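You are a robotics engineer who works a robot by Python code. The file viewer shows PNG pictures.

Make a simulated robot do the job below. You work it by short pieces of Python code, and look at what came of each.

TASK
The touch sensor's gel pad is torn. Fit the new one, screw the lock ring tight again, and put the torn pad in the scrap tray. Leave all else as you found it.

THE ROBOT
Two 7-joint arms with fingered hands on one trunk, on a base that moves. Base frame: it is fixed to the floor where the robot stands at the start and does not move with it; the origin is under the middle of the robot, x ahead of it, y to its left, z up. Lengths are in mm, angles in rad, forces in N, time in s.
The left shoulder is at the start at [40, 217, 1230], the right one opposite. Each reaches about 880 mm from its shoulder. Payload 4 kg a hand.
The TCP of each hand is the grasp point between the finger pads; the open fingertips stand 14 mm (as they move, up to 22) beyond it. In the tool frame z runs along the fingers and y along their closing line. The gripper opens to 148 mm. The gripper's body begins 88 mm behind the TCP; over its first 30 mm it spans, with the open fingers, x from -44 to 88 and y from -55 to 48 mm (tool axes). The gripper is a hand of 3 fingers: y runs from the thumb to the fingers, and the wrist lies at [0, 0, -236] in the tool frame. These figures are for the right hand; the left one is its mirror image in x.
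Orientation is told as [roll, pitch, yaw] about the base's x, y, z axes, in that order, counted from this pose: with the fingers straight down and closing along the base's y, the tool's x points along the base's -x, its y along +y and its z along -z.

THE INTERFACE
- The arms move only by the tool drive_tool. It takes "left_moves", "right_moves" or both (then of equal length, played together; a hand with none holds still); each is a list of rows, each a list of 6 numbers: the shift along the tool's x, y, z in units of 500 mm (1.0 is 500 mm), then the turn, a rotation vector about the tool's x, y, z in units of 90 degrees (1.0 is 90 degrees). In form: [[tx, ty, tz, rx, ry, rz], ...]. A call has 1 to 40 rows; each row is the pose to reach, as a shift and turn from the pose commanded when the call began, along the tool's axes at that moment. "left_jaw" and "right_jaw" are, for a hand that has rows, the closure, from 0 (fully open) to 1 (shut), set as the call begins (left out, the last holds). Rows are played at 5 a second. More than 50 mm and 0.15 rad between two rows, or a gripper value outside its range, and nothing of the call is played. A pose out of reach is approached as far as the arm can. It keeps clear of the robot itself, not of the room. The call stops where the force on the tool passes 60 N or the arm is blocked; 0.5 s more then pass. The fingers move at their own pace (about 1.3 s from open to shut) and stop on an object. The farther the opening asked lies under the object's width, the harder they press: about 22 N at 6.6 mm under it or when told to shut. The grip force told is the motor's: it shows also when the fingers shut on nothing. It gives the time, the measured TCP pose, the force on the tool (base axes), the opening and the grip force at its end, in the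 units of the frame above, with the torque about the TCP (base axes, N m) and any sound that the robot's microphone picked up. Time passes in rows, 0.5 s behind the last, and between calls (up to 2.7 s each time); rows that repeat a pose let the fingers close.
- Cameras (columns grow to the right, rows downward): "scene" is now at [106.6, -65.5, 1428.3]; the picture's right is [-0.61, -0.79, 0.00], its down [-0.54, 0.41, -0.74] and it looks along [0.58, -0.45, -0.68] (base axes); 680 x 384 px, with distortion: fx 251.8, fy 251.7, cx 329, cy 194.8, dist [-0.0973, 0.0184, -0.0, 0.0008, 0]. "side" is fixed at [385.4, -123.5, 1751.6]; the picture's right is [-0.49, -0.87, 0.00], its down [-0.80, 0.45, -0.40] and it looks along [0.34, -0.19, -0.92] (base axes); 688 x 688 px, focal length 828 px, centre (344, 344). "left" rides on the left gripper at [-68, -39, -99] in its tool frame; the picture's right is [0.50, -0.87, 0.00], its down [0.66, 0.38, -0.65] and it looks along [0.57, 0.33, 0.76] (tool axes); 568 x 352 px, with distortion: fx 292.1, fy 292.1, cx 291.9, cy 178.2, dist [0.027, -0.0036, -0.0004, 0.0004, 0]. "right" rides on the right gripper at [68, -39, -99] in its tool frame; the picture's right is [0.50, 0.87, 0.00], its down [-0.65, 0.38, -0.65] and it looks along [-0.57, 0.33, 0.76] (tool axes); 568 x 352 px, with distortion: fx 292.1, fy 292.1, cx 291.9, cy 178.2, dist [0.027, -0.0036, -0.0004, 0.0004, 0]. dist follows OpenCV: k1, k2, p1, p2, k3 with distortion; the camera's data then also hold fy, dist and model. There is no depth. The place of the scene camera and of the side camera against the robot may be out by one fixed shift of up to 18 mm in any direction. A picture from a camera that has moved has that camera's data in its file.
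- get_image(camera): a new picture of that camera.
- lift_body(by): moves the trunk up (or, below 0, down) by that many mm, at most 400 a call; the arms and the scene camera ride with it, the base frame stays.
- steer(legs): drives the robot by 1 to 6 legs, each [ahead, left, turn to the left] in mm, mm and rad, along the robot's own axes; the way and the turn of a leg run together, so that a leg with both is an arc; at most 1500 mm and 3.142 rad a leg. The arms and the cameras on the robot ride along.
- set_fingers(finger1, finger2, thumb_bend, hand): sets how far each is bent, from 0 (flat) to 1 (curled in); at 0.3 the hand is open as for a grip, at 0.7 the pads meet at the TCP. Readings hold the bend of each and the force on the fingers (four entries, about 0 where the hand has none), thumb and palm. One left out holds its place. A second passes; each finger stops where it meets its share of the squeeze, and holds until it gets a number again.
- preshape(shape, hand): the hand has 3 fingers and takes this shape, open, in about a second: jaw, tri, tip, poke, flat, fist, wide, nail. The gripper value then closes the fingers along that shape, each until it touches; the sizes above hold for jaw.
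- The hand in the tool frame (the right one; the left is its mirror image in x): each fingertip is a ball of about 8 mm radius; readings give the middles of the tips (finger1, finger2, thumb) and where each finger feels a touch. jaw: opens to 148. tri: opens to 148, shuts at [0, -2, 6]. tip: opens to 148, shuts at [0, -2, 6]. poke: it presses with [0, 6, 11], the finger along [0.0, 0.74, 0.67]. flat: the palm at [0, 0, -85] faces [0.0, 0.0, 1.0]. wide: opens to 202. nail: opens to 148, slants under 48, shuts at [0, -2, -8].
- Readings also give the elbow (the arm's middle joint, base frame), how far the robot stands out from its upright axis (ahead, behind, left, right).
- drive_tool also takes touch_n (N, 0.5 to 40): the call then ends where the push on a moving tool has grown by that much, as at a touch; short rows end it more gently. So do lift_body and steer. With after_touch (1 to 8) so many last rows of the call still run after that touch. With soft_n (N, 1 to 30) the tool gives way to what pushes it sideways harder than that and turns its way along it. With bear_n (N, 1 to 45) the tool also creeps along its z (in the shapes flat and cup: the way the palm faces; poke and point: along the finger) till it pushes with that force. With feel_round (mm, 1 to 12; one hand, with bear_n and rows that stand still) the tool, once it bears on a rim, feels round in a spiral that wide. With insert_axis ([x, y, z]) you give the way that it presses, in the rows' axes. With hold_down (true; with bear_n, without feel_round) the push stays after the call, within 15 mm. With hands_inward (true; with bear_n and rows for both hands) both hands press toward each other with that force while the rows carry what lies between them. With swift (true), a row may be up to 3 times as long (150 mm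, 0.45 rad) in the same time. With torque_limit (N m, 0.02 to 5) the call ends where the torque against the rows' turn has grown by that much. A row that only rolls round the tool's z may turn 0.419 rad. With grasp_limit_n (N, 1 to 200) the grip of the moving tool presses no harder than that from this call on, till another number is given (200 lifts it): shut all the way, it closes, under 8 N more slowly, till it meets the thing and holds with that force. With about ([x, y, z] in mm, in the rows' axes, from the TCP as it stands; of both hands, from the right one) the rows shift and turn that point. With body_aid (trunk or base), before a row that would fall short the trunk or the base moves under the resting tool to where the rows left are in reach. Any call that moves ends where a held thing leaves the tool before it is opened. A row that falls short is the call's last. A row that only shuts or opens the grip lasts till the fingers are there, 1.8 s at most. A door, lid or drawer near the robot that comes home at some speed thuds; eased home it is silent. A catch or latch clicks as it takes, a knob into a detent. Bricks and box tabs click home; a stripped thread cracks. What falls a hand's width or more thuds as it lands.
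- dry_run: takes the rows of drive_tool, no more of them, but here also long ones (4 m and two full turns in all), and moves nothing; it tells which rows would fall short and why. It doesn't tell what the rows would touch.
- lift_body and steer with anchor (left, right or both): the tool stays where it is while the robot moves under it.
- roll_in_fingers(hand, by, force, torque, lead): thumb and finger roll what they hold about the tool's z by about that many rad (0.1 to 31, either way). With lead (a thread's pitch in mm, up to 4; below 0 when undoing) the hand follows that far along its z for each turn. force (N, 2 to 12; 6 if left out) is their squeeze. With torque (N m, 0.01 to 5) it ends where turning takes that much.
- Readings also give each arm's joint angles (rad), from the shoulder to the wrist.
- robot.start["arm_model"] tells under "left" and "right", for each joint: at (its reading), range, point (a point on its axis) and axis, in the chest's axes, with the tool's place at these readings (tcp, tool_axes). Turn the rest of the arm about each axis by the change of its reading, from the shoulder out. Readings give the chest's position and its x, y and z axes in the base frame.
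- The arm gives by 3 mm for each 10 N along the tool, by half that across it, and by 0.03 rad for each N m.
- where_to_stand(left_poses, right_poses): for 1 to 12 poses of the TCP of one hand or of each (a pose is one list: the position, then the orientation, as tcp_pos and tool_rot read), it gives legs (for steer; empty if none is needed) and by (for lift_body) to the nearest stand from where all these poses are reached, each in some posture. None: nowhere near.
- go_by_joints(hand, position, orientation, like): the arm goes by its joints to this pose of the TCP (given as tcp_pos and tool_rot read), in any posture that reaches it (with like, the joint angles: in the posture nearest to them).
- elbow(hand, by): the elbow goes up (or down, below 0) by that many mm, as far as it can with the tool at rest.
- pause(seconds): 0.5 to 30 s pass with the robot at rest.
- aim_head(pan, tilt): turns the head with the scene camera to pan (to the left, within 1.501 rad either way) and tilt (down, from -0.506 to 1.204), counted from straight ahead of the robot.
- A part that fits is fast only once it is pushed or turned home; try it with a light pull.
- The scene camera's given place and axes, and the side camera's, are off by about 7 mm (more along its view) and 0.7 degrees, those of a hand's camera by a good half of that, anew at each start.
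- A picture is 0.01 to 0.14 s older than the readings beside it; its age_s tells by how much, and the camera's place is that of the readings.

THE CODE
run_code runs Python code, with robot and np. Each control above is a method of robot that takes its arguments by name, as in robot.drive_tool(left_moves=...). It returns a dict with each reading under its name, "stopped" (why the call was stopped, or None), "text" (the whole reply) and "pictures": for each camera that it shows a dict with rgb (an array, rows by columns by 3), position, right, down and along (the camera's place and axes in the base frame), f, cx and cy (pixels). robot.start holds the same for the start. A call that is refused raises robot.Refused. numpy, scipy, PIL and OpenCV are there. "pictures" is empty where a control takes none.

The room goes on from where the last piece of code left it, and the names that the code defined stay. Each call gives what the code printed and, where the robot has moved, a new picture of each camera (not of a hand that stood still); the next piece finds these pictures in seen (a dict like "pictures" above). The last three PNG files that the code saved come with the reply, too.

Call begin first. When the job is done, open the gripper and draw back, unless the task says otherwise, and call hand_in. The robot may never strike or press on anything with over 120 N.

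Request:
begin()

```text
The code runs in /workdir/runs/start0.
time: 0.0
left_tcp_pos: [452.2, -18.9, 1077.8]
left_tool_rot: [0.002, 0.002, -0.001]
left_force: [0.3, -0.5, -0.4]
left_torque: [0.02, 0.0, 0.01]
left_opening: 147.8
left_finger_force: 0.1
left_shape: jaw
left_bend: [0.3, 0.3, 0.3]
left_finger forces: [0.0, 0.0, 0.0, 0.0, 0.1, 0.0]
left_fingertips: [[-71.4, 40.7, 5.6], [71.0, 41.3, 6.4], [0.1, -81.6, 5.8]]
left_joint angles: [1.719, 0.19, -1.494, 1.684, -2.096, 2.035, -0.747]
left_elbow: [403.0, 255.8, 1286.4]
right_tcp_pos: [322.6, -437.6, 1071.1]
right_tool_rot: [0.003, 0.003, 0.0]
right_force: [-0.1, 0.6, 0.0]
right_torque: [-0.01, 0.0, 0.0]
right_opening: 147.9
right_finger_force: 0.2
right_shape: jaw
right_bend: [0.3, 0.3, 0.3]
right_finger forces: [0.1, 0.0, 0.0, 0.0, 0.1, 0.0]
right_fingertips: [[71.0, 41.4, 6.1], [-70.7, 40.7, 5.5], [0.0, -81.8, 6.1]]
right_joint angles: [-0.049, 2.128, -0.134, 2.161, -1.55, 1.328, 1.674]
right_elbow: [80.2, -530.6, 1417.0]
trunk travel left (down, up): [-400.0, 106.0]
robot x, y, heading: [0.8, -0.6, -0.001]
stands out: [547.0, 276.0, 309.0, 611.0]
chest position: [4.8, -2.2, 1228.0]
chest axes: [[1.0, 0.0, -0.0037], [0.0, 1.0, 0.0019], [0.0037, -0.0019, 1.0]]
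head pan, tilt: [-0.656, 0.74]
at 0 s; pictures: scene, right, left, side
```

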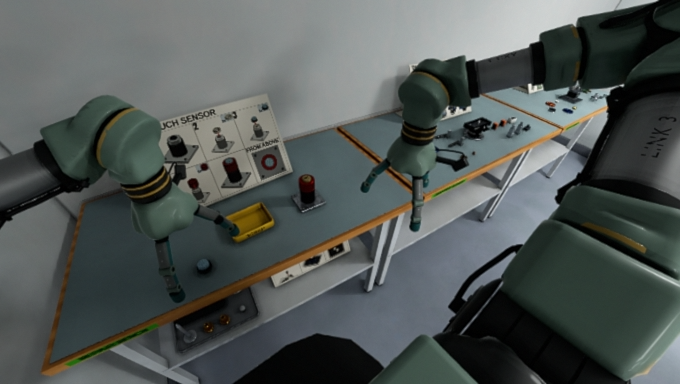

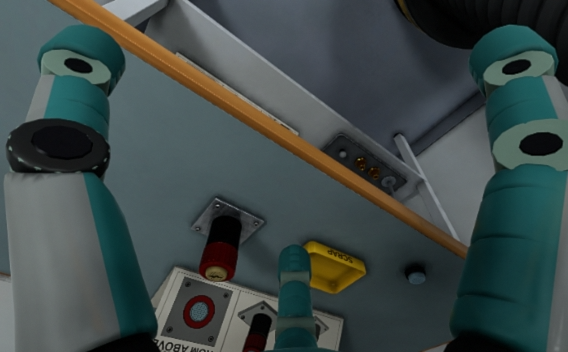

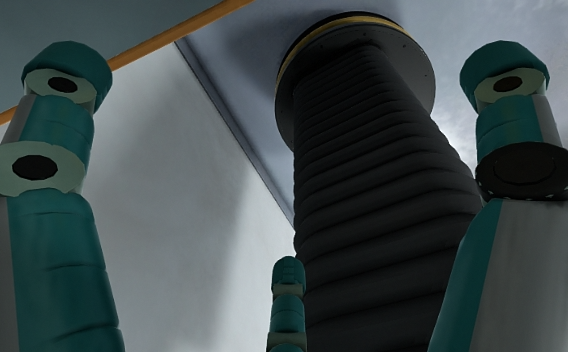

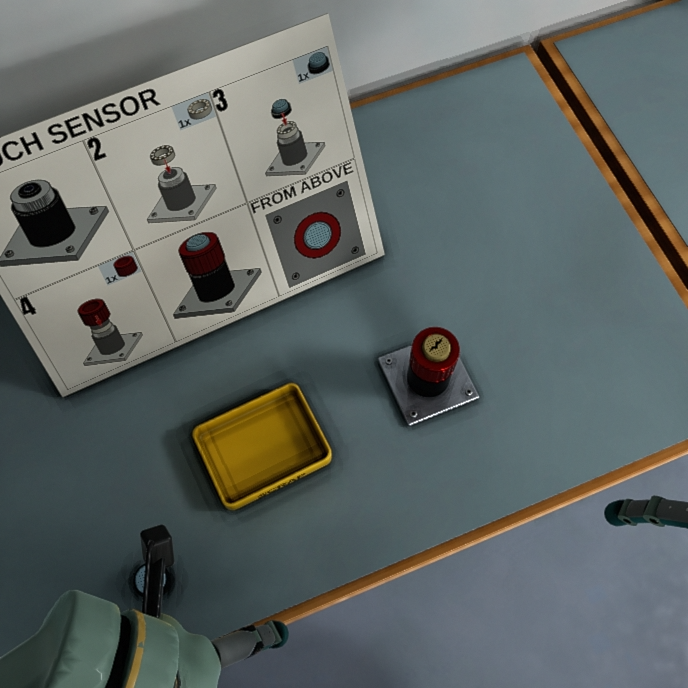

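```python
import cv2, os
from PIL import Image
print(robot.start.keys())
P=robot.start['pictures']
for k,v in P.items():
    print(k,{a:(b if a!='rgb' else b.shape) for a,b in v.items()})
def crop(p,box,s,name):
    im=Image.fromarray(np.asarray(p['rgb']).astype(np.uint8)).crop(box)
    im=im.resize((int(im.width*s),int(im.height*s)),Image.BICUBIC); im.save(name)
crop(P['side'],(0,0,400,400),3,'a.png')
crop(P['side'],(360,300,500,440),7,'b.png')
crop(P['scene'],(130,80,350,300),5,'c.png')
print(robot.start['arm_model'])
```

```text
dict_keys(['stopped', 'text', 'time', 'left_tcp_pos', 'left_tool_rot', 'left_force', 'left_torque', 'left_opening', 'left_finger_force', 'left_shape', 'left_bend', 'left_finger forces', 'left_fingertips', 'left_joint angles', 'left_elbow', 'right_tcp_pos', 'right_tool_rot', 'right_force', 'right_torque', 'right_opening', 'right_finger_force', 'right_shape', 'right_bend', 'right_finger forces', 'right_fingertips', 'right_joint angles', 'right_elbow', 'trunk travel left (down, up)', 'robot x, y, heading', 'stands out', 'chest position', 'chest axes', 'head pan, tilt', 'pictures', 'arm_model'])
scene {'position': array([ 106.6,  -65.5, 1428.3]), 'right': array([-0.6108, -0.7918,  0.0008]), 'down': array([-0.5362,  0.4129, -0.7362]), 'along': array([ 0.5826, -0.4501, -0.6767]), 'f': 251.8, 'cx': 329.0, 'cy': 194.8, 'fy': 251.7, 'dist': array([-0.0973,  0.0184, -0.    ,  0.0008,  0.    ]), 'model': 'radial', 'age_s': 0.081, 'rgb': (384, 680, 3)}
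right {'position': array([ 254.7, -478.1, 1170.2]), 'right': array([-0.4998,  0.8662,  0.0013]), 'down': array([0.6562, 0.3776, 0.6534]), 'along': array([ 0.5654,  0.3274, -0.7571]), 'f': 292.1, 'cx': 291.9, 'cy': 178.2, 'fy': 292.1, 'dist': array([ 0.027 , -0.0036, -0.0004,  0.0004,  0.    ]), 'model': 'radial', 'age_s': 0.075, 'rgb': (352, 568, 3)}
left {'position': array([ 520.7,  -58.2, 1174.1]), 'right': array([-4.990e-01, -8.666e-01,  7.000e-04]), 'down': array([-0.655 ,  0.3778,  0.6544]), 'along': array([-0.5674,  0.3261, -0.7561]), 'f': 292.1, 'cx': 291.9, 'cy': 178.2, 'fy': 292.1, 'dist': array([ 0.027 , -0.0036, -0.0004,  0.0004,  0.    ]), 'model': 'radial', 'age_s': 0.089, 'rgb': (352, 568, 3)}
side {'position': array([ 385.4, -123.5, 1751.6]), 'right': array([-0.4892, -0.8722,  0.    ]), 'down': array([-0.8011,  0.4494, -0.3952]), 'along': array([ 0.3447, -0.1934, -0.9186]), 'f': 828.2, 'cx': 344.0, 'cy': 344.0, 'age_s': 0.073, 'rgb': (688, 688, 3)}
{'left': {'at': [1.71967, 0.19094, -1.49365, 1.68372, -2.09684, 2.03558, -0.74613], 'range': [[-1.15192, 2.96706], [-0.40143, 2.56563], [-2.56563, 2.56563], [0.03491, 2.51327], [-2.86234, 2.86234], [-2.86234, 2.86234], [-3.00197, 3.00197]], 'point': [[35.4, 148.8, 0.7], [35.4, 218.9, 0.5], [141.7, 239.7, 16.9], [395.1, 258.9, 58.1], [430.5, 172.9, 70.9], [442.7, -14.8, 87.8], [443.1, -15.0, 32.8]], 'axis': [[0.0, -1.0, 0.0019], [-0.152, 0.0019, 0.9884], [-0.9704, -0.1901, -0.1489], [0.166, -0.0775, -0.9831], [-0.0648, 0.9939, -0.0893], [0.6322, 0.5896, 0.5026], [-0.0065, 0.0029, 1.0]], 'slides': [False, False, False, False, False, False, False], 'tcp': [444.2, -15.5, -147.9], 'tool_axes': [[-1.0, -0.0005, -0.0065], [-0.0005, 1.0, -0.0029], [0.0065, -0.0029, -1.0]]}, 'right': {'at': [-0.04835, 2.12791, -0.13387,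 2.16142, -1.54933, 1.32872, 1.67412], 'range': [[-1.15192, 2.96706], [-0.40143, 2.56563], [-2.56563, 2.56563], [0.03491, 2.51327], [-2.86234, 2.86234], [-2.86234, 2.86234], [-3.00197, 3.00197]], 'point': [[35.4, -144.1, 1.2], [35.4, -214.2, 1.4], [38.0, -307.1, 59.4], [73.7, -526.0, 190.2], [162.3, -511.6, 162.9], [314.3, -433.5, 82.5], [314.7, -433.7, 27.5]], 'axis': [[0.0, -1.0, 0.0019], [-0.999, 0.0001, 0.0447], [0.0236, -0.8478, 0.5299], [0.1709, 0.5256, 0.8334], [0.805, 0.4132, -0.4257], [-0.086, 0.8602, -0.5027], [0.0063, -0.0023, -1.0]], 'slides': [False, False, False, False, False, False, False], 'tcp': [315.8, -434.1, -153.2], 'tool_axes': [[-1.0, 0.0001, -0.0063], [0.0002, 1.0, -0.0023], [0.0063, -0.0023, -1.0]]}}
at 0 s; pictures: a.png, b.png, c.png
```

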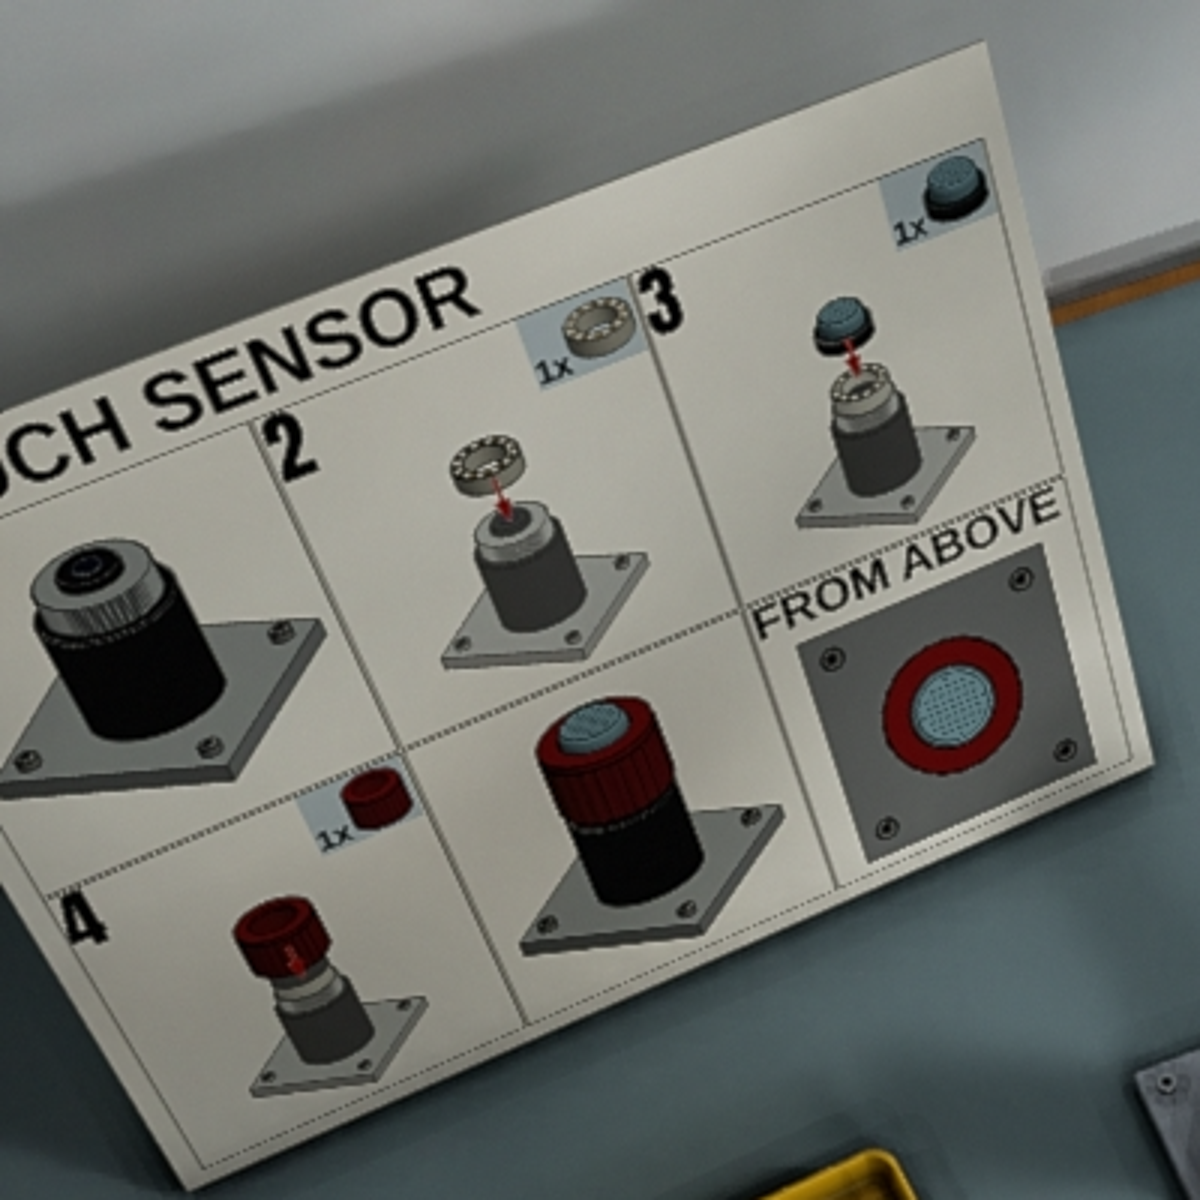

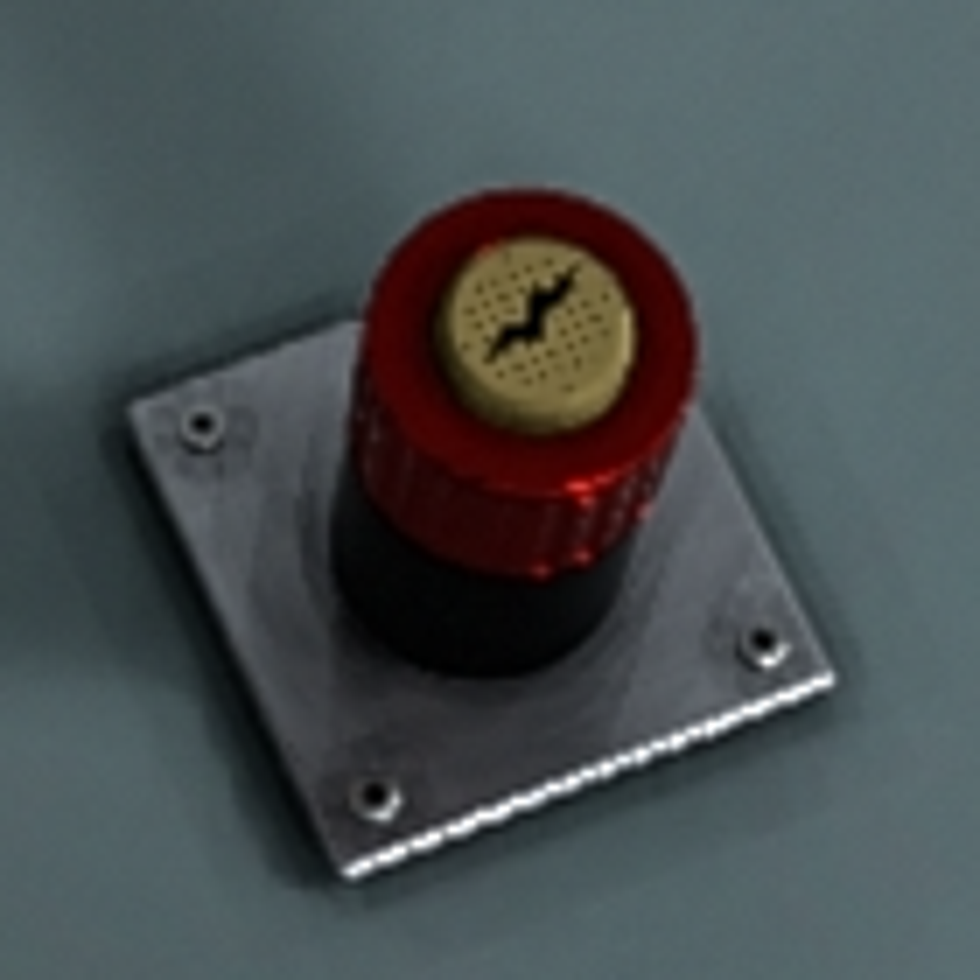

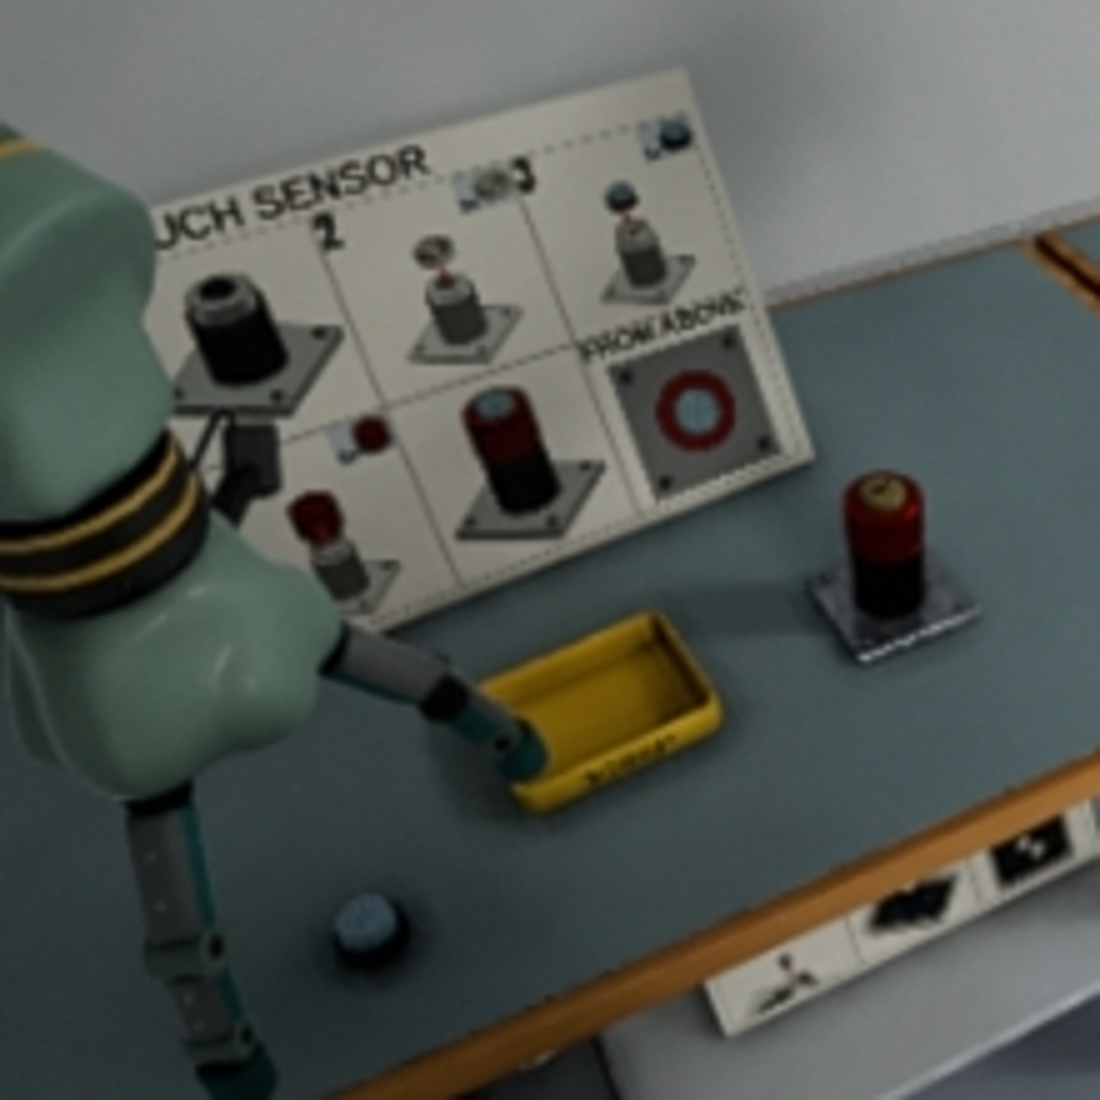

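```python
from scipy.spatial.transform import Rotation as Rot
def Kd(p):
    K=np.array([[p['f'],0,p['cx']],[0,p.get('fy',p['f']),p['cy']],[0,0,1.]])
    return K,np.array(p.get('dist',np.zeros(5)),float)
def Rc(p): return np.array([p['right'],p['down'],p['along']]).T
def ray(p,uv):
    K,d=Kd(p)
    n=cv2.undistortPoints(np.array([[uv]],float),K,d)[0,0]
    v=Rc(p)@np.array([n[0],n[1],1.]); return np.array(p['position'],float),v/np.linalg.norm(v)
def proj(p,X):
    K,d=Kd(p); X=np.atleast_2d(np.array(X,float))
    c=(X-p['position'])@Rc(p)
    uv,_=cv2.projectPoints(c,np.zeros(3),np.zeros(3),K,d); return uv[:,0]
def tri(obs):
    A=np.zeros((3,3));b=np.zeros(3);rs=[]
    for p,uv in obs:
        o,v=ray(p,uv);M=np.eye(3)-np.outer(v,v);A+=M;b+=M@o;rs.append((o,M))
    X=np.linalg.solve(A,b)
    return X.round(1),[round(float(np.linalg.norm(M@(X-o))),1) for o,M in rs]
def onz(p,uv,z):
    o,v=ray(p,uv); return o+v*(z-o[2])/v[2]
P0=P
print('pad top',tri([(P['side'],(436.5,346.5)),(P['scene'],(306,178)),(P['right'],(217,272))]))
print('plate corner',tri([(P['side'],(409.5,425)),(P['scene'],(302.5,211.5)),(P['right'],(266,221))]))
print('plate corner',tri([(P['side'],(479,397)),(P['scene'],(326,202)),(P['right'],(216,197))]))
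print('new pad',tri([(P['scene'],(203,264)),(P['right'],(417,278))]))
crop(P['right'],(170,180,450,352),4,'a.png')
```

```text
pad top (array([ 638.8, -381.9,  935.8]), [2.4, 3.1, 1.1])
plate corner (array([ 596.5, -331.7,  850.2]), [4.1, 4.9, 1.7])
plate corner (array([ 588.8, -420.9,  845.2]), [3.2, 3.7, 0.6])
new pad (array([576.7, -17.1, 870.5]), [0.3, 0.3])
at 0 s; pictures: a.png
```

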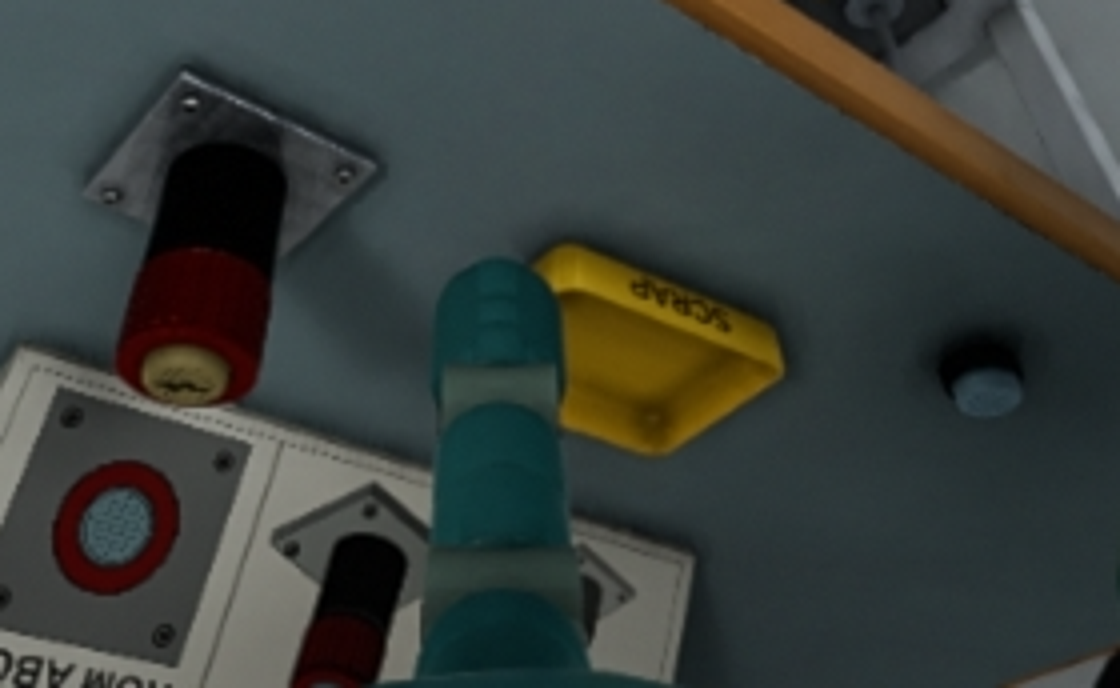

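```python
R0=np.diag([-1.,1,-1])
def RM(rpy): return Rot.from_euler('xyz',rpy).as_matrix()@R0
def RPY(R): return Rot.from_matrix(R@R0.T).as_euler('xyz')
S={'r':robot.start}
def upd(r):
    S['r']=r; return r
def pose(h):
    r=S['r']; return np.array(r[h+'_tcp_pos'],float),RM(r[h+'_tool_rot'])
def show(r,h='right',extra=()):
    ks=['tcp_pos','tool_rot','force','torque','opening','finger_force']+list(extra)
    print('t',r.get('time'),'stopped:',r.get('stopped'),'|',' '.join(f"{k}={r.get(h+'_'+k)}" for k in ks))
    for k in r:
        if 'sound' in k: print('  ',k,r[k])
def rows_to(h,pos,R=None,step=30,astep=0.12,hold=0,p0=None,Rs=None):
    a,Ra=pose(h)
    if p0 is not None: a=p0
    if Rs is not None: Ra=Rs
    if R is None: R=Ra
    d=Ra.T@(np.array(pos,float)-a); rv=Rot.from_matrix(Ra.T@R).as_rotvec()
    n=max(1,int(np.ceil(max(np.linalg.norm(d)/step,np.linalg.norm(rv)/astep))))
    rows=[list(np.r_[d*i/n/500,rv*i/n/(np.pi/2)]) for i in range(1,n+1)]
    return rows+[rows[-1]]*hold
def go(h,pos,rpy=None,step=30,astep=0.12,hold=0,jaw=None,quiet=False,**kw):
    R=None if rpy is None else (RM(rpy) if np.ndim(rpy)==1 else rpy)
    rows=rows_to(h,pos,R,step,astep,hold)
    assert len(rows)<=40,len(rows)
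    a={h+'_moves':[[float(x) for x in r] for r in rows]}
    if jaw is not None: a[h+'_jaw']=float(jaw)
    r=upd(robot.drive_tool(**a,**kw))
    if not quiet: show(r,h)
    return r
for uv in [(384,255),(62,397),(329,14)]: print(onz(P['side'],uv,842))
print(tri([(P['side'],(329,14)),(P['scene'],(267,94))]))
print(robot.dry_run(right_moves=rows_to('right',[638,-381,1030],RM([0,0,0])))['text'])
r=go('right',[638,-381,1030],[0,0,0])
print(r['text'])
```

```text
[ 808.11452868 -418.16061189  842.        ]
[828.69410225   4.03308432 842.        ]
[1189.3937159 -549.7417223  842.       ]
(array([ 969.1, -438.6, 1089.7]), [5.1, 5.1])
right hand would fall short: row 11 (row 11: joint 1, 2 at its end (1 is at the shoulder); short by 27.0 mm and 0.0 rad; another posture of the arm reaches the last pose; with body_aid the robot looks for a place from which the rows are in reach)
right fingertips at the last pose, as now bent (base frame): [[567.0, -340.0, 1026.0], [709.0, -340.0, 1026.0], [638.0, -463.0, 1026.0]]
t 3.6 stopped: None | tcp_pos=[611.1, -386.2, 1036.6] tool_rot=[-0.007, -0.006, 0.001] force=[-1.3, -0.5, -0.4] torque=[0.0, 0.01, -0.01] opening=147.9 finger_force=0.0
time: 3.6
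left_tcp_pos: [451.7, -18.8, 1077.7]
left_tool_rot: [0.002, 0.002, -0.001]
left_force: [-0.7, 0.2, -0.5]
left_torque: [0.0, -0.01, 0.01]
left_opening: 147.8
left_finger_force: 0.0
left_shape: jaw
left_bend: [0.3, 0.3, 0.3]
left_finger forces: [0.0, 0.0, 0.0, 0.1, 0.0, 0.1]
left_fingertips: [[-71.4, 40.7, 5.6], [71.0, 41.3, 6.4], [0.1, -81.6, 5.8]]
left_joint angles: [1.716, 0.19, -1.494, 1.691, -2.1, 2.035, -0.738]
left_elbow: [400.0, 254.5, 1286.4]
right_tcp_pos: [611.1, -386.2, 1036.6]
right_tool_rot: [-0.007, -0.006, 0.001]
right_force: [-1.3, -0.5, -0.4]
right_torque: [0.0, 0.01, -0.01]
right_opening: 147.9
right_finger_force: 0.0
right_shape: jaw
right_bend: [0.3, 0.3, 0.3]
right_finger forces: [0.1, 0.0, 0.0, 0.0, 0.1, 0.1]
right_fingertips: [[71.0, 41.4, 6.1], [-70.7, 40.7, 5.5], [0.0, -81.8, 6.1]]
right_joint angles: [-1.134, 2.548, 0.679, 1.04, -1.353, 1.487, 1.314]
right_elbow: [333.9, -404.6, 1341.9]
right hand out of reach, approached as far as the arm can: row 11 (row 11: joint 1, 2 at its end (1 is at the shoulder); short by 28.0 mm and 0.0 rad)
right joints allow a turn about the tool's z of: [1.571, -4.189]
trunk travel left (down, up): [-400.0, 106.0]
robot x, y, heading: [0.8, -0.6, -0.001]
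stands out: [695.0, 276.0, 310.0, 485.0]
chest position: [6.0, -3.1, 1231.1]
chest axes: [[1.0, 0.0, -0.005], [0.0, 1.0, 0.0013], [0.005, -0.0013, 1.0]]
head pan, tilt: [-0.656, 0.74]
at 4 s; pictures: scene, right, side
```

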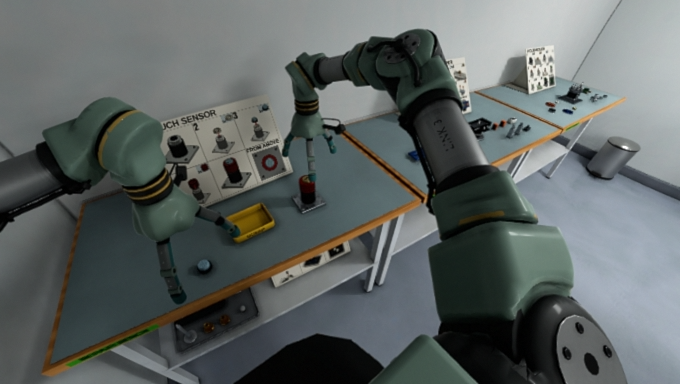

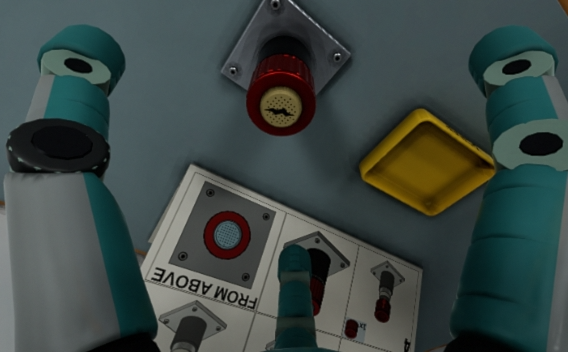

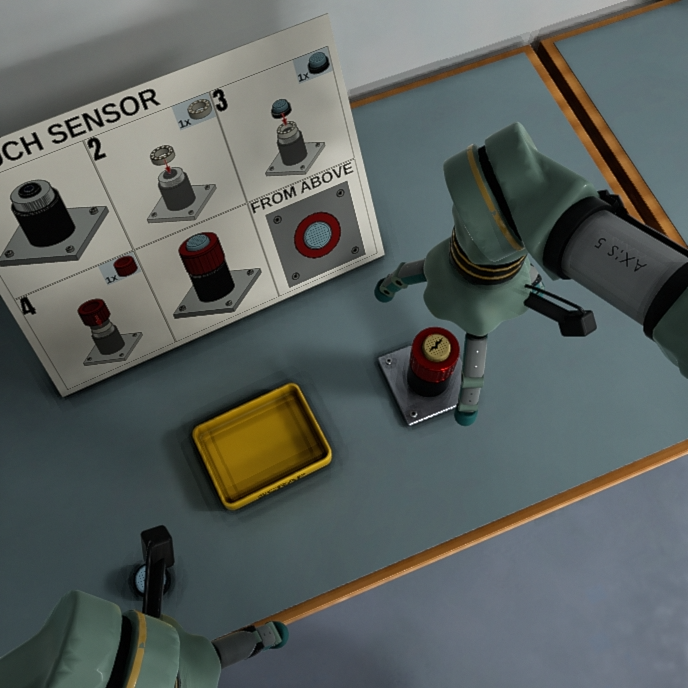

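```python
P1=seen
for uv in [(300,612),(500,522),(680,443)]: print('edge',onz(P0['side'],uv,842))
for uv in [(192,432),(293,381),(333,456),(230,510)]: print('tray',onz(P0['side'],uv,866))
AM=robot.start['arm_model']
def fk(h,q):
    m=AM[h]; R=np.eye(3); t=np.zeros(3); pts=[]
    for i in range(7):
        a=np.array(m['axis'][i]);a=a/np.linalg.norm(a);p=np.array(m['point'][i])
        pts.append(R@p+t)
        Ri=Rot.from_rotvec(a*(q[i]-m['at'][i])).as_matrix()
        t=R@(p-Ri@p)+t; R=R@Ri
    return R@np.array(m['tcp'])+t, R@np.array(m['tool_axes']).T, pts
r=S['r']; C=np.array(r['chest position']);CA=np.array(r['chest axes']).T
p,R,pts=fk('right',r['right_joint angles']); print(C+CA@p,RPY(CA@R),r['right_tcp_pos'])
from scipy.optimize import least_squares
def ik(h,pos,R,q0,w=0.0):
    rg=np.array(AM[h]['range']);mid=rg.mean(1);half=(rg[:,1]-rg[:,0])/2
    def f(q):
        p,Rr,_=fk(h,q)
        return np.r_[(p-pos)/10,Rot.from_matrix(Rr@R.T).as_rotvec()*30,0.3*((q-mid)/half)**3, w*(q-q0)]
    s=least_squares(f,np.clip(q0,rg[:,0]+1e-3,rg[:,1]-1e-3),bounds=(rg[:,0],rg[:,1]))
    p,Rr,pts=fk(h,s.x)
    return s.x,np.linalg.norm(p-pos),pts[3],np.min(np.minimum(s.x-rg[:,0],rg[:,1]-s.x))
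rng=np.random.default_rng(0)
for tgt in ([508,-211,920-1230],[447,153,860-1230],[508,-211,1030-1230]):
    out=[]
    for k in range(14):
        rg=np.array(AM['right']['range']);q0=rng.uniform(rg[:,0],rg[:,1])
        q,e,el,mg=ik('right',np.array(tgt),RM([0,0,0]),q0)
        if e<1 and not any(np.abs(q-o).max()<0.2 for o in out):
            out.append(q);print(tgt,q.round(2),el.round(),round(mg,2))
```

```text
edge [ 482.27994614 -124.92509557  842.        ]
edge [ 458.25460138 -360.16021543  842.        ]
edge [ 432.93248809 -588.29288403  842.        ]
tray [ 707.48848655 -110.20009473  866.        ]
tray [ 706.09197142 -236.64184832  866.        ]
tray [ 606.6644836  -233.77759342  866.        ]
tray [ 608.58945512 -108.64977619  866.        ]
[ 608.30170021 -384.35573615 1040.49978747] [-0.00890907 -0.01117788  0.00391228] [611.1, -386.2, 1036.6]
[508, -211, -310] [ 0.88  0.48 -0.69  1.68  2.8   2.86  1.03] [ 308. -368. -190.] 0.0
[508, -211, -310] [ 1.52  0.69 -1.75  1.68 -2.12  1.64  2.08] [ 336. -423.  -17.] 0.74
[508, -211, -310] [ 1.39  0.7  -1.53  1.68  2.   -1.82 -0.01] [ 330. -425.  -51.] 0.83
[447, 153, -370] [ 1.23 -0.19 -1.54  1.19  1.82 -1.86  0.41] [ 369. -114. -114.] 0.21
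[447, 153, -370] [ 1.35 -0.2  -1.73  1.19 -2.22  1.66  2.5 ] [ 378. -112.  -78.] 0.2
[447, 153, -370] [ 0.81 -0.36 -0.85  1.19  2.55  2.56  1.55] [ 293.  -66. -213.] 0.05
[508, -211, -200] [-1.08  2.56  0.89  1.7  -1.56  1.37  2.08] [ 324. -395.  137.] 0.01
[508, -211, -200] [ 1.76  0.7  -1.76  1.7  -1.99  1.8   2.  ] [ 330. -425.   55.] 0.8
at 4 s; pictures: none, as the robot has not moved
```

```python
r=go('right',[430,-440,1120],[0,0,0])
print(r['right_joint angles'])
C=np.array(r['chest position'])
q,e,el,mg=ik('right',np.array([430,-440,1120])-C,RM([0,0,0]),np.array([1.52,0.69,-1.75,1.68,-2.12,1.64,2.08]))
print(q.round(2),e,el,mg)
try:
    r=upd(robot.go_by_joints(hand='right',position=[430,-440,1120],orientation=[0,0,0],like=[float(x) for x in q]))
    print(r['text'])
except robot.Refused as ex: print('refused',ex)
```

```text
t 5.5 stopped: None | tcp_pos=[427.3, -438.5, 1117.5] tool_rot=[0.006, 0.001, 0.003] force=[-0.4, -0.3, 0.5] torque=[0.01, 0.0, 0.03] opening=147.9 finger_force=0.3
[-0.471, 2.136, 0.41, 1.761, -1.58, 1.623, 1.471]
[ 2.06  1.22 -1.82  1.74 -2.14  2.19  1.32] 0.013251351485682671 [ 173.69003021 -546.91807407   68.32048418] 0.6732257129609063
time: 11.1
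left_tcp_pos: [452.3, -18.9, 1077.7]
left_tool_rot: [0.002, 0.002, -0.001]
left_force: [0.5, 0.2, 0.3]
left_torque: [0.01, 0.03, -0.01]
left_opening: 147.8
left_finger_force: 0.1
left_shape: jaw
left_bend: [0.3, 0.3, 0.3]
left_finger forces: [0.1, 0.0, 0.1, 0.0, 0.0, 0.1]
left_fingertips: [[-71.4, 40.7, 5.6], [71.0, 41.3, 6.4], [0.1, -81.6, 5.8]]
left_joint angles: [1.709, 0.19, -1.48, 1.686, -2.115, 2.054, -0.752]
left_elbow: [401.4, 255.6, 1282.5]
right_tcp_pos: [430.5, -440.8, 1120.3]
right_tool_rot: [0.001, 0.004, 0.002]
right_force: [0.1, -0.2, -0.4]
right_torque: [-0.01, 0.0, -0.03]
right_opening: 147.9
right_finger_force: 0.0
right_shape: jaw
right_bend: [0.3, 0.3, 0.3]
right_finger forces: [0.1, 0.0, 0.0, 0.0, 0.0, 0.1]
right_fingertips: [[71.0, 41.4, 6.1], [-70.7, 40.7, 5.5], [0.0, -81.8, 6.1]]
right_joint angles: [2.023, 1.227, -1.742, 1.754, -2.182, 2.25, 1.297]
right_elbow: [179.3, -550.6, 1291.8]
trunk travel left (down, up): [-400.0, 106.0]
robot x, y, heading: [0.8, -0.6, -0.001]
stands out: [547.0, 276.0, 309.0, 621.0]
chest position: [5.8, -1.7, 1230.0]
chest axes: [[1.0, 0.0, -0.0044], [0.0, 1.0, 0.002], [0.0044, -0.002, 1.0]]
head pan, tilt: [-0.656, 0.74]
at 11 s; pictures: scene, right, side
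```

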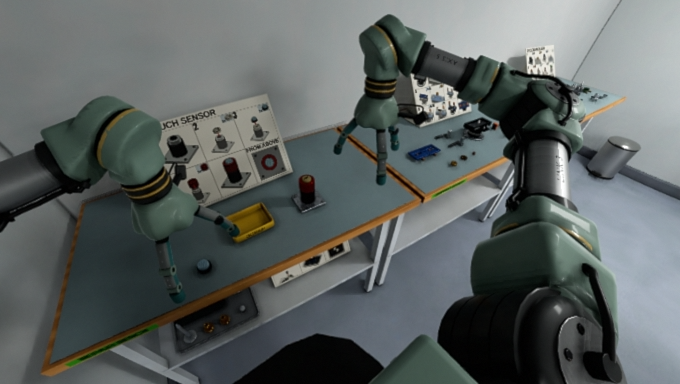

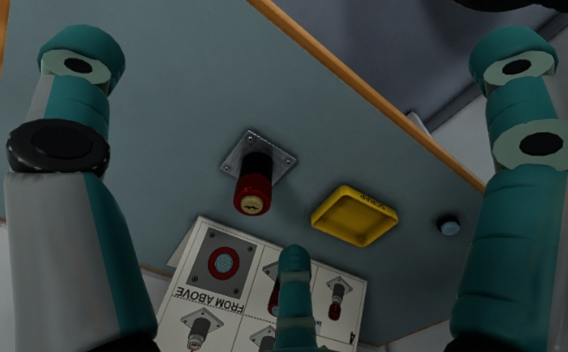

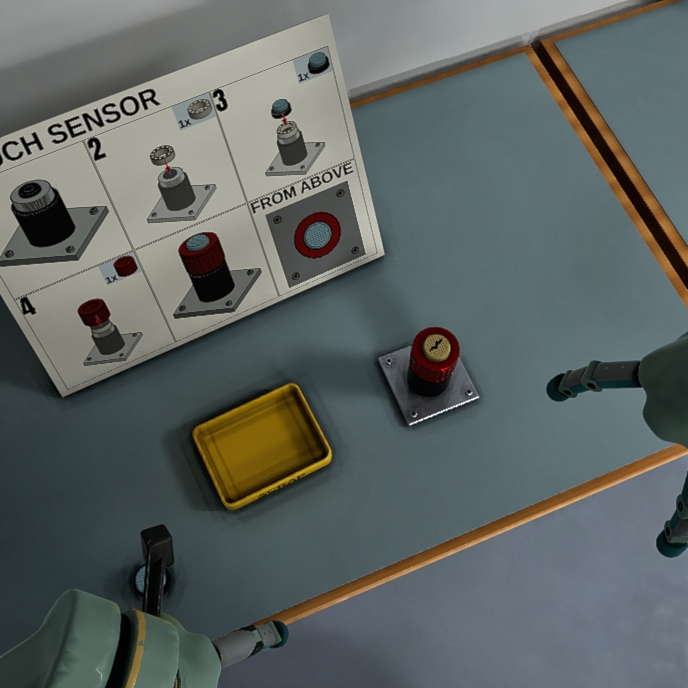

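```python
print(robot.dry_run(left_moves=rows_to('left',[380,260,1100],RM([0,0,0])))['text'])
r=go('left',[380,260,1100],[0,0,0])
r=upd(robot.steer(legs=[[110,-140,0]]))
print(r['text'])
r=upd(robot.aim_head(pan=-0.25,tilt=0.8))
```

```text
every row is in reach
left fingertips at the last pose, as now bent (base frame): [[449.0, 302.0, 1094.0], [307.0, 301.0, 1093.0], [378.0, 178.0, 1094.0]]
t 13.0 stopped: stopped in row 8 (left hand): the arm was blocked (forearm on something outside); the commanded pose is now the measured one | tcp_pos=[407.2, 151.3, 1089.4] tool_rot=[0.001, -0.005, 0.001] force=[-0.5, -0.1, -0.7] torque=[-0.01, 0.01, 0.02] opening=147.8 finger_force=0.1
time: 15.3
left_tcp_pos: [515.2, 12.4, 1088.2]
left_tool_rot: [-0.001, -0.005, -0.001]
left_force: [-0.3, 0.5, 0.4]
left_torque: [-0.02, -0.04, 0.02]
left_opening: 147.8
left_finger_force: 0.1
left_shape: jaw
left_bend: [0.3, 0.3, 0.3]
left_finger forces: [0.1, 0.0, 0.0, 0.0, 0.1, 0.1]
left_fingertips: [[-71.4, 40.7, 5.6], [71.0, 41.3, 6.4], [0.1, -81.6, 5.8]]
left_joint angles: [1.759, 0.682, -1.475, 2.103, -2.037, 2.066, -0.827]
left_elbow: [445.6, 284.8, 1289.9]
right_tcp_pos: [535.5, -578.7, 1120.8]
right_tool_rot: [0.001, 0.004, 0.0]
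right_force: [0.3, 0.7, 1.1]
right_torque: [-0.01, -0.03, 0.05]
right_opening: 147.9
right_finger_force: 0.0
right_shape: jaw
right_bend: [0.3, 0.3, 0.3]
right_finger forces: [0.0, 0.0, 0.0, 0.1, 0.0, 0.0]
right_fingertips: [[71.0, 41.4, 6.1], [-70.7, 40.7, 5.5], [0.0, -81.8, 6.1]]
right_joint angles: [2.021, 1.227, -1.74, 1.754, -2.182, 2.25, 1.295]
right_elbow: [286.5, -691.0, 1291.6]
the left forearm leant on something, up to 6 N
trunk travel left (down, up): [-401.0, 105.0]
robot x, y, heading: [109.6, -138.5, -0.004]
stands out: [512.0, 276.0, 488.0, 619.0]
chest position: [112.1, -139.9, 1231.4]
chest axes: [[1.0, -0.0018, -0.0035], [0.0018, 1.0, 0.0006], [0.0035, -0.0006, 1.0]]
head pan, tilt: [-0.656, 0.74]
stops so far: 1
at 17 s; pictures: scene, right, left, side
```

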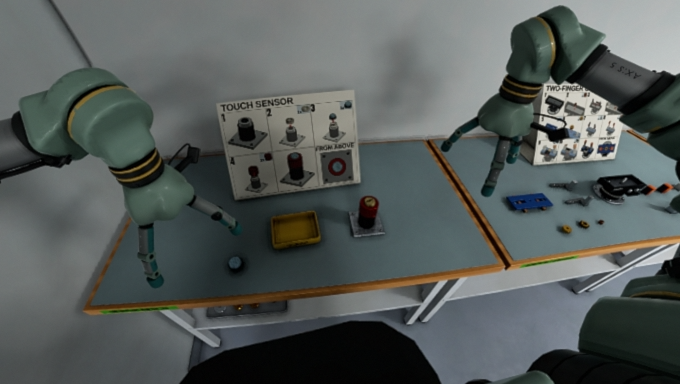

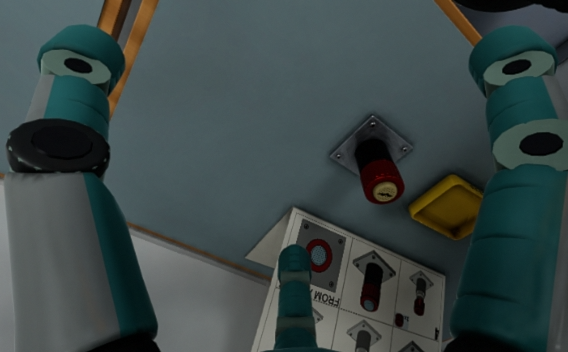

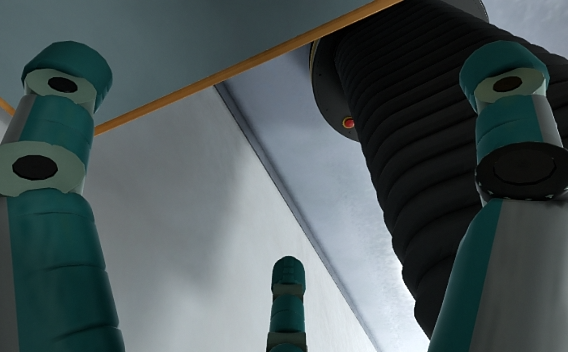

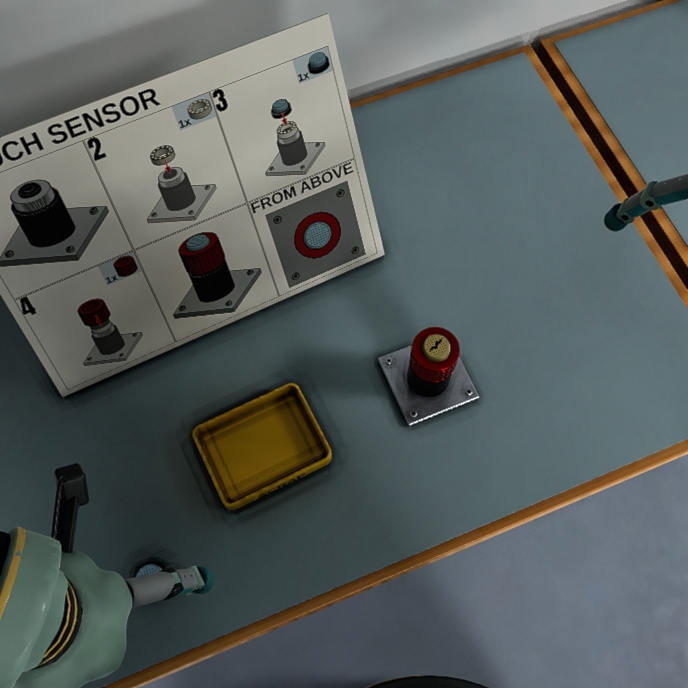

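```python
P2=seen
for uv in [(222,86),(320,217),(408,333)]: print('skirting foot',onz(P2['left'],uv,0).round())
for uv in [(83,311),(130,215),(503,267),(430,142)]: print('bench corner',onz(P2['scene'],uv,842).round())
class Stop(Exception): pass
_go=go
def go(h,*a,ok=False,**kw):
    r=_go(h,*a,**kw)
    if not ok and (r.get('stopped') or 'out of reach' in r['text'] or 'leant' in r['text']):
        print(r['text']); raise Stop(r.get('stopped'))
    return r
def chest():
    r=S['r']; return np.array(r['chest position']),np.array(r['chest axes']).T
def ikw(h,pos,R,q0=None,w=0.0):
    C,CA=chest()
    if q0 is None: q0=np.array(S['r'][h+'_joint angles'])
    q,e,el,mg=ik(h,CA.T@(np.array(pos,float)-C),CA.T@R,q0,w)
    return q.round(2),round(e,1),(C+CA@el).round(),round(mg,2)
for pos in ([638,-381,920],[638,-381,1030],[577,-17,860],[650,-172,900]):
    print(pos,'R',ikw('right',pos,RM([0,0,0])),'\n     L',ikw('left',pos,RM([0,0,0])))
```

```text
skirting foot [289. 485.   0.]
skirting foot [-655.  496.    0.]
skirting foot [-2576.   509.     0.]
bench corner [546. 362. 842.]
bench corner [845. 326. 842.]
bench corner [ 405. -681.  842.]
bench corner [ 962. -784.  842.]
[638, -381, 920] R (array([ 1.53,  0.72, -1.76,  1.6 , -2.09,  1.63,  1.97]), np.float64(0.0), array([ 443., -573., 1215.]), np.float64(0.77)) 
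     L (array([ 1.41, -0.4 , -1.57,  0.74, -2.24,  1.7 , -0.94]), np.float64(34.5), array([ 470.,  -93., 1180.]), np.float64(0.0))
[638, -381, 1030] R (array([ 1.77,  0.72, -1.78,  1.62, -1.99,  1.8 ,  1.88]), np.float64(0.0), array([ 438., -575., 1284.]), np.float64(0.79)) 
     L (array([ 1.64, -0.4 , -1.57,  0.76, -2.09,  1.83, -0.99]), np.float64(32.8), array([ 473.,  -93., 1254.]), np.float64(0.0))
[577, -17, 860] R (array([ 1.37, -0.13, -1.74,  1.23, -2.21,  1.64,  2.47]), np.float64(0.0), array([ 499., -279., 1155.]), np.float64(0.27)) 
     L (array([ 1.47,  0.5 , -1.87,  1.77, -2.17,  1.48, -0.69]), np.float64(0.0), array([ 481.,  229., 1188.]), np.float64(0.69))
[650, -172, 900] R (array([ 1.5 ,  0.22, -1.77,  1.35, -2.07,  1.61,  2.24]), np.float64(0.0), array([ 511., -406., 1199.]), np.float64(0.62)) 
     L (array([ 1.52,  0.04, -1.82,  1.2 , -1.99,  1.57, -0.87]), np.float64(0.0), array([ 515.,   63., 1204.]), np.float64(0.44))
at 17 s; pictures: none, as the robot has not moved
```

```python
print(onz(P2['scene'],(533,165),842))
r=go('right',[535,-440,1100],[0,0,0])
r=upd(robot.steer(legs=[[-5,-145,0]]))
print(r['stopped'],r['robot x, y, heading'],r['stands out'])
r=upd(robot.aim_head(pan=-0.1,tilt=0.8))
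for pos in ([638,-381,920],[638,-381,1030],[577,-17,860],[650,-172,900]):
    print(pos,'R',ikw('right',pos,RM([0,0,0])),'\n     L',ikw('left',pos,RM([0,0,0])))
show(r,'left');show(r)
```

```text
[  731.282497  -1114.7284515   842.       ]
t 18.8 stopped: None | tcp_pos=[536.6, -438.7, 1099.6] tool_rot=[0.001, 0.004, 0.0] force=[1.0, 0.2, 0.1] torque=[-0.02, 0.01, 0.04] opening=147.9 finger_force=0.1
None [105.4, -285.8, -0.004] [511.0, 276.0, 489.0, 579.0]
[638, -381, 920] R (array([ 1.54,  0.39, -1.76,  1.5 , -2.08,  1.63,  2.2 ]), np.float64(0.0), array([ 493., -613., 1214.]), np.float64(0.79)) 
     L (array([ 1.53, -0.12, -1.8 ,  1.05, -1.98,  1.63, -0.89]), np.float64(0.0), array([ 504., -142., 1211.]), np.float64(0.28))
[638, -381, 1030] R (array([ 1.76,  0.39, -1.76,  1.53, -1.94,  1.76,  2.13]), np.float64(0.0), array([ 487., -615., 1291.]), np.float64(0.79)) 
     L (array([ 1.74, -0.11, -1.77,  1.08, -1.87,  1.77, -0.96]), np.float64(0.0), array([ 501., -138., 1287.]), np.float64(0.29))
[577, -17, 860] R (array([ 1.26, -0.4 , -1.57,  0.89, -2.38,  1.66,  2.37]), np.float64(38.3), array([ 454., -332., 1132.]), np.float64(0.0)) 
     L (array([ 1.42,  0.85, -1.79,  1.79, -2.19,  1.51, -1.03]), np.float64(0.0), array([ 406.,  186., 1183.]), np.float64(0.67))
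[650, -172, 900] R (array([ 1.46, -0.21, -1.75,  0.85, -2.04,  1.65,  2.14]), np.float64(0.0), array([ 493., -397., 1188.]), np.float64(0.19)) 
     L (array([ 1.54,  0.4 , -1.83,  1.45, -2.02,  1.54, -0.96]), np.float64(0.0), array([ 493.,   46., 1211.]), np.float64(0.73))
t 22.1 stopped: None | tcp_pos=[511.1, -135.5, 1089.0] tool_rot=[-0.002, 0.001, -0.005] force=[0.2, 0.0, -0.2] torque=[0.01, -0.01, -0.03] opening=147.8 finger_force=0.0
t 22.1 stopped: None | tcp_pos=[531.7, -587.3, 1100.1] tool_rot=[0.001, 0.004, 0.0] force=[0.6, 0.8, 0.1] torque=[0.02, -0.02, 0.0] opening=147.9 finger_force=0.1
at 22 s; pictures: scene, right, left, side
```

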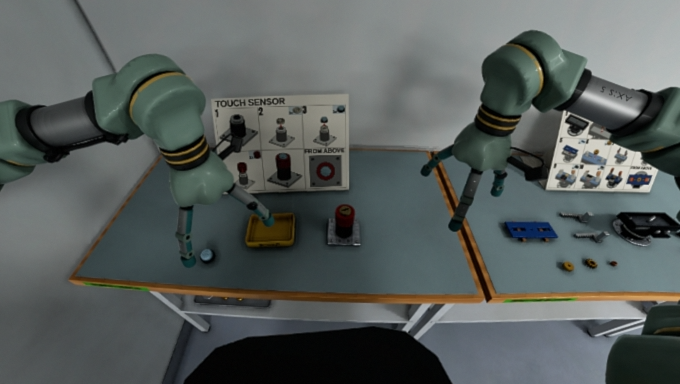

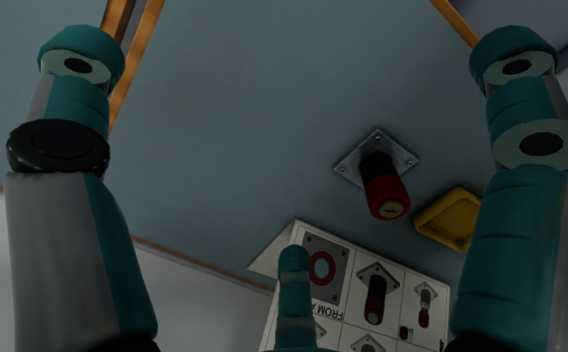

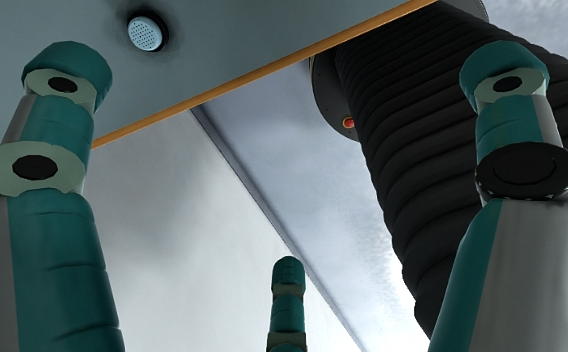

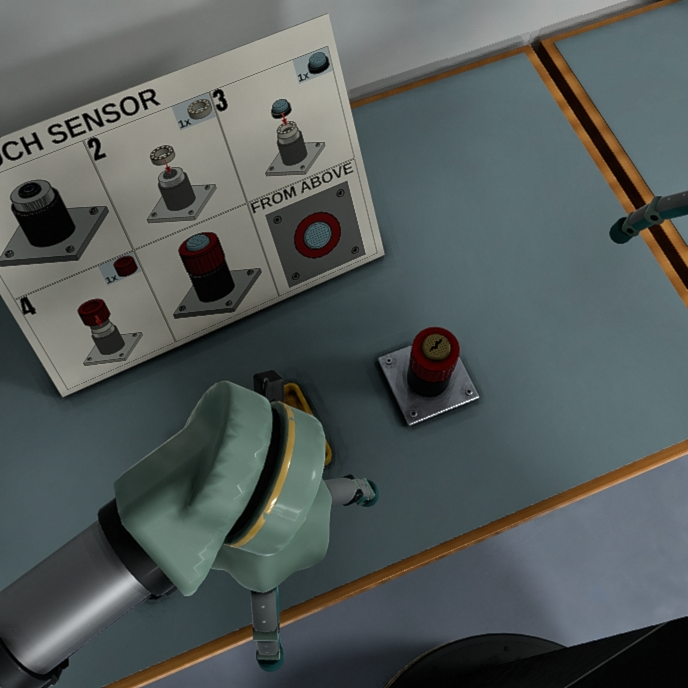

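```python
r=go('right',[638,-381,1040],[0,0,-0.5])
views=[]
for yaw in (-0.5,0.55,1.6,2.65,3.7,4.75):
    r=go('right',[638,-381,985],[0,0,yaw],hold=2)
    p=robot.get_image(camera='right')
    views.append((r,p['pictures']['right']))
    print(r['right_joint angles'],r['chest position'])
ims=[np.asarray(p['rgb'])[20:220,190:390] for _,p in views]
Image.fromarray(np.vstack([np.hstack(ims[:3]),np.hstack(ims[3:])])).resize((1500,1000),Image.BICUBIC).save('a.png')
```

```text
t 24.2 stopped: None | tcp_pos=[637.9, -380.0, 1041.0] tool_rot=[-0.004, -0.005, -0.497] force=[-0.3, -0.2, 0.2] torque=[-0.02, 0.0, 0.01] opening=147.9 finger_force=0.0
t 26.0 stopped: None | tcp_pos=[637.5, -382.9, 984.7] tool_rot=[0.003, 0.0, -0.496] force=[-0.6, -0.1, 0.2] torque=[-0.02, 0.01, -0.03] opening=147.9 finger_force=0.1
[1.504, 0.414, -1.487, 1.566, -2.29, 1.988, 2.555] [109.7, -285.6, 1230.5]
t 28.2 stopped: None | tcp_pos=[637.6, -380.9, 984.9] tool_rot=[0.004, 0.004, 0.544] force=[-0.5, -0.2, 0.0] torque=[-0.01, -0.02, 0.04] opening=147.9 finger_force=0.0
[1.592, 0.407, -1.628, 1.557, -2.131, 1.84, 1.59] [109.7, -285.6, 1230.5]
t 30.6 stopped: None | tcp_pos=[637.2, -380.2, 984.7] tool_rot=[-0.004, 0.0, 1.6] force=[-0.9, 0.5, -1.0] torque=[0.03, -0.02, -0.01] opening=147.9 finger_force=0.1
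[1.67, 0.4, -1.751, 1.562, -2.009, 1.712, 0.593] [109.8, -285.5, 1230.5]
t 32.8 stopped: None | tcp_pos=[638.7, -381.1, 985.3] tool_rot=[-0.003, -0.004, 2.651] force=[0.7, -0.4, 0.3] torque=[0.01, 0.0, -0.01] opening=147.9 finger_force=0.1
[1.73, 0.386, -1.848, 1.546, -1.897, 1.618, -0.443] [109.8, -285.6, 1230.5]
t 35.2 stopped: None | tcp_pos=[637.5, -379.5, 986.1] tool_rot=[0.001, 0.001, -2.586] force=[0.1, -0.4, 0.0] torque=[-0.02, 0.01, 0.03] opening=147.9 finger_force=0.0
[1.78, 0.37, -1.929, 1.555, -1.822, 1.545, -1.463] [109.7, -285.5, 1230.5]
t 37.6 stopped: None | tcp_pos=[639.5, -382.4, 983.6] tool_rot=[-0.004, -0.006, -1.531] force=[0.0, 0.1, 0.5] torque=[0.01, 0.0, -0.01] opening=147.9 finger_force=0.1
[1.813, 0.354, -1.991, 1.548, -1.758, 1.489, -2.512] [109.8, -285.5, 1230.5]
at 38 s; pictures: scene, right, side, a.png
```

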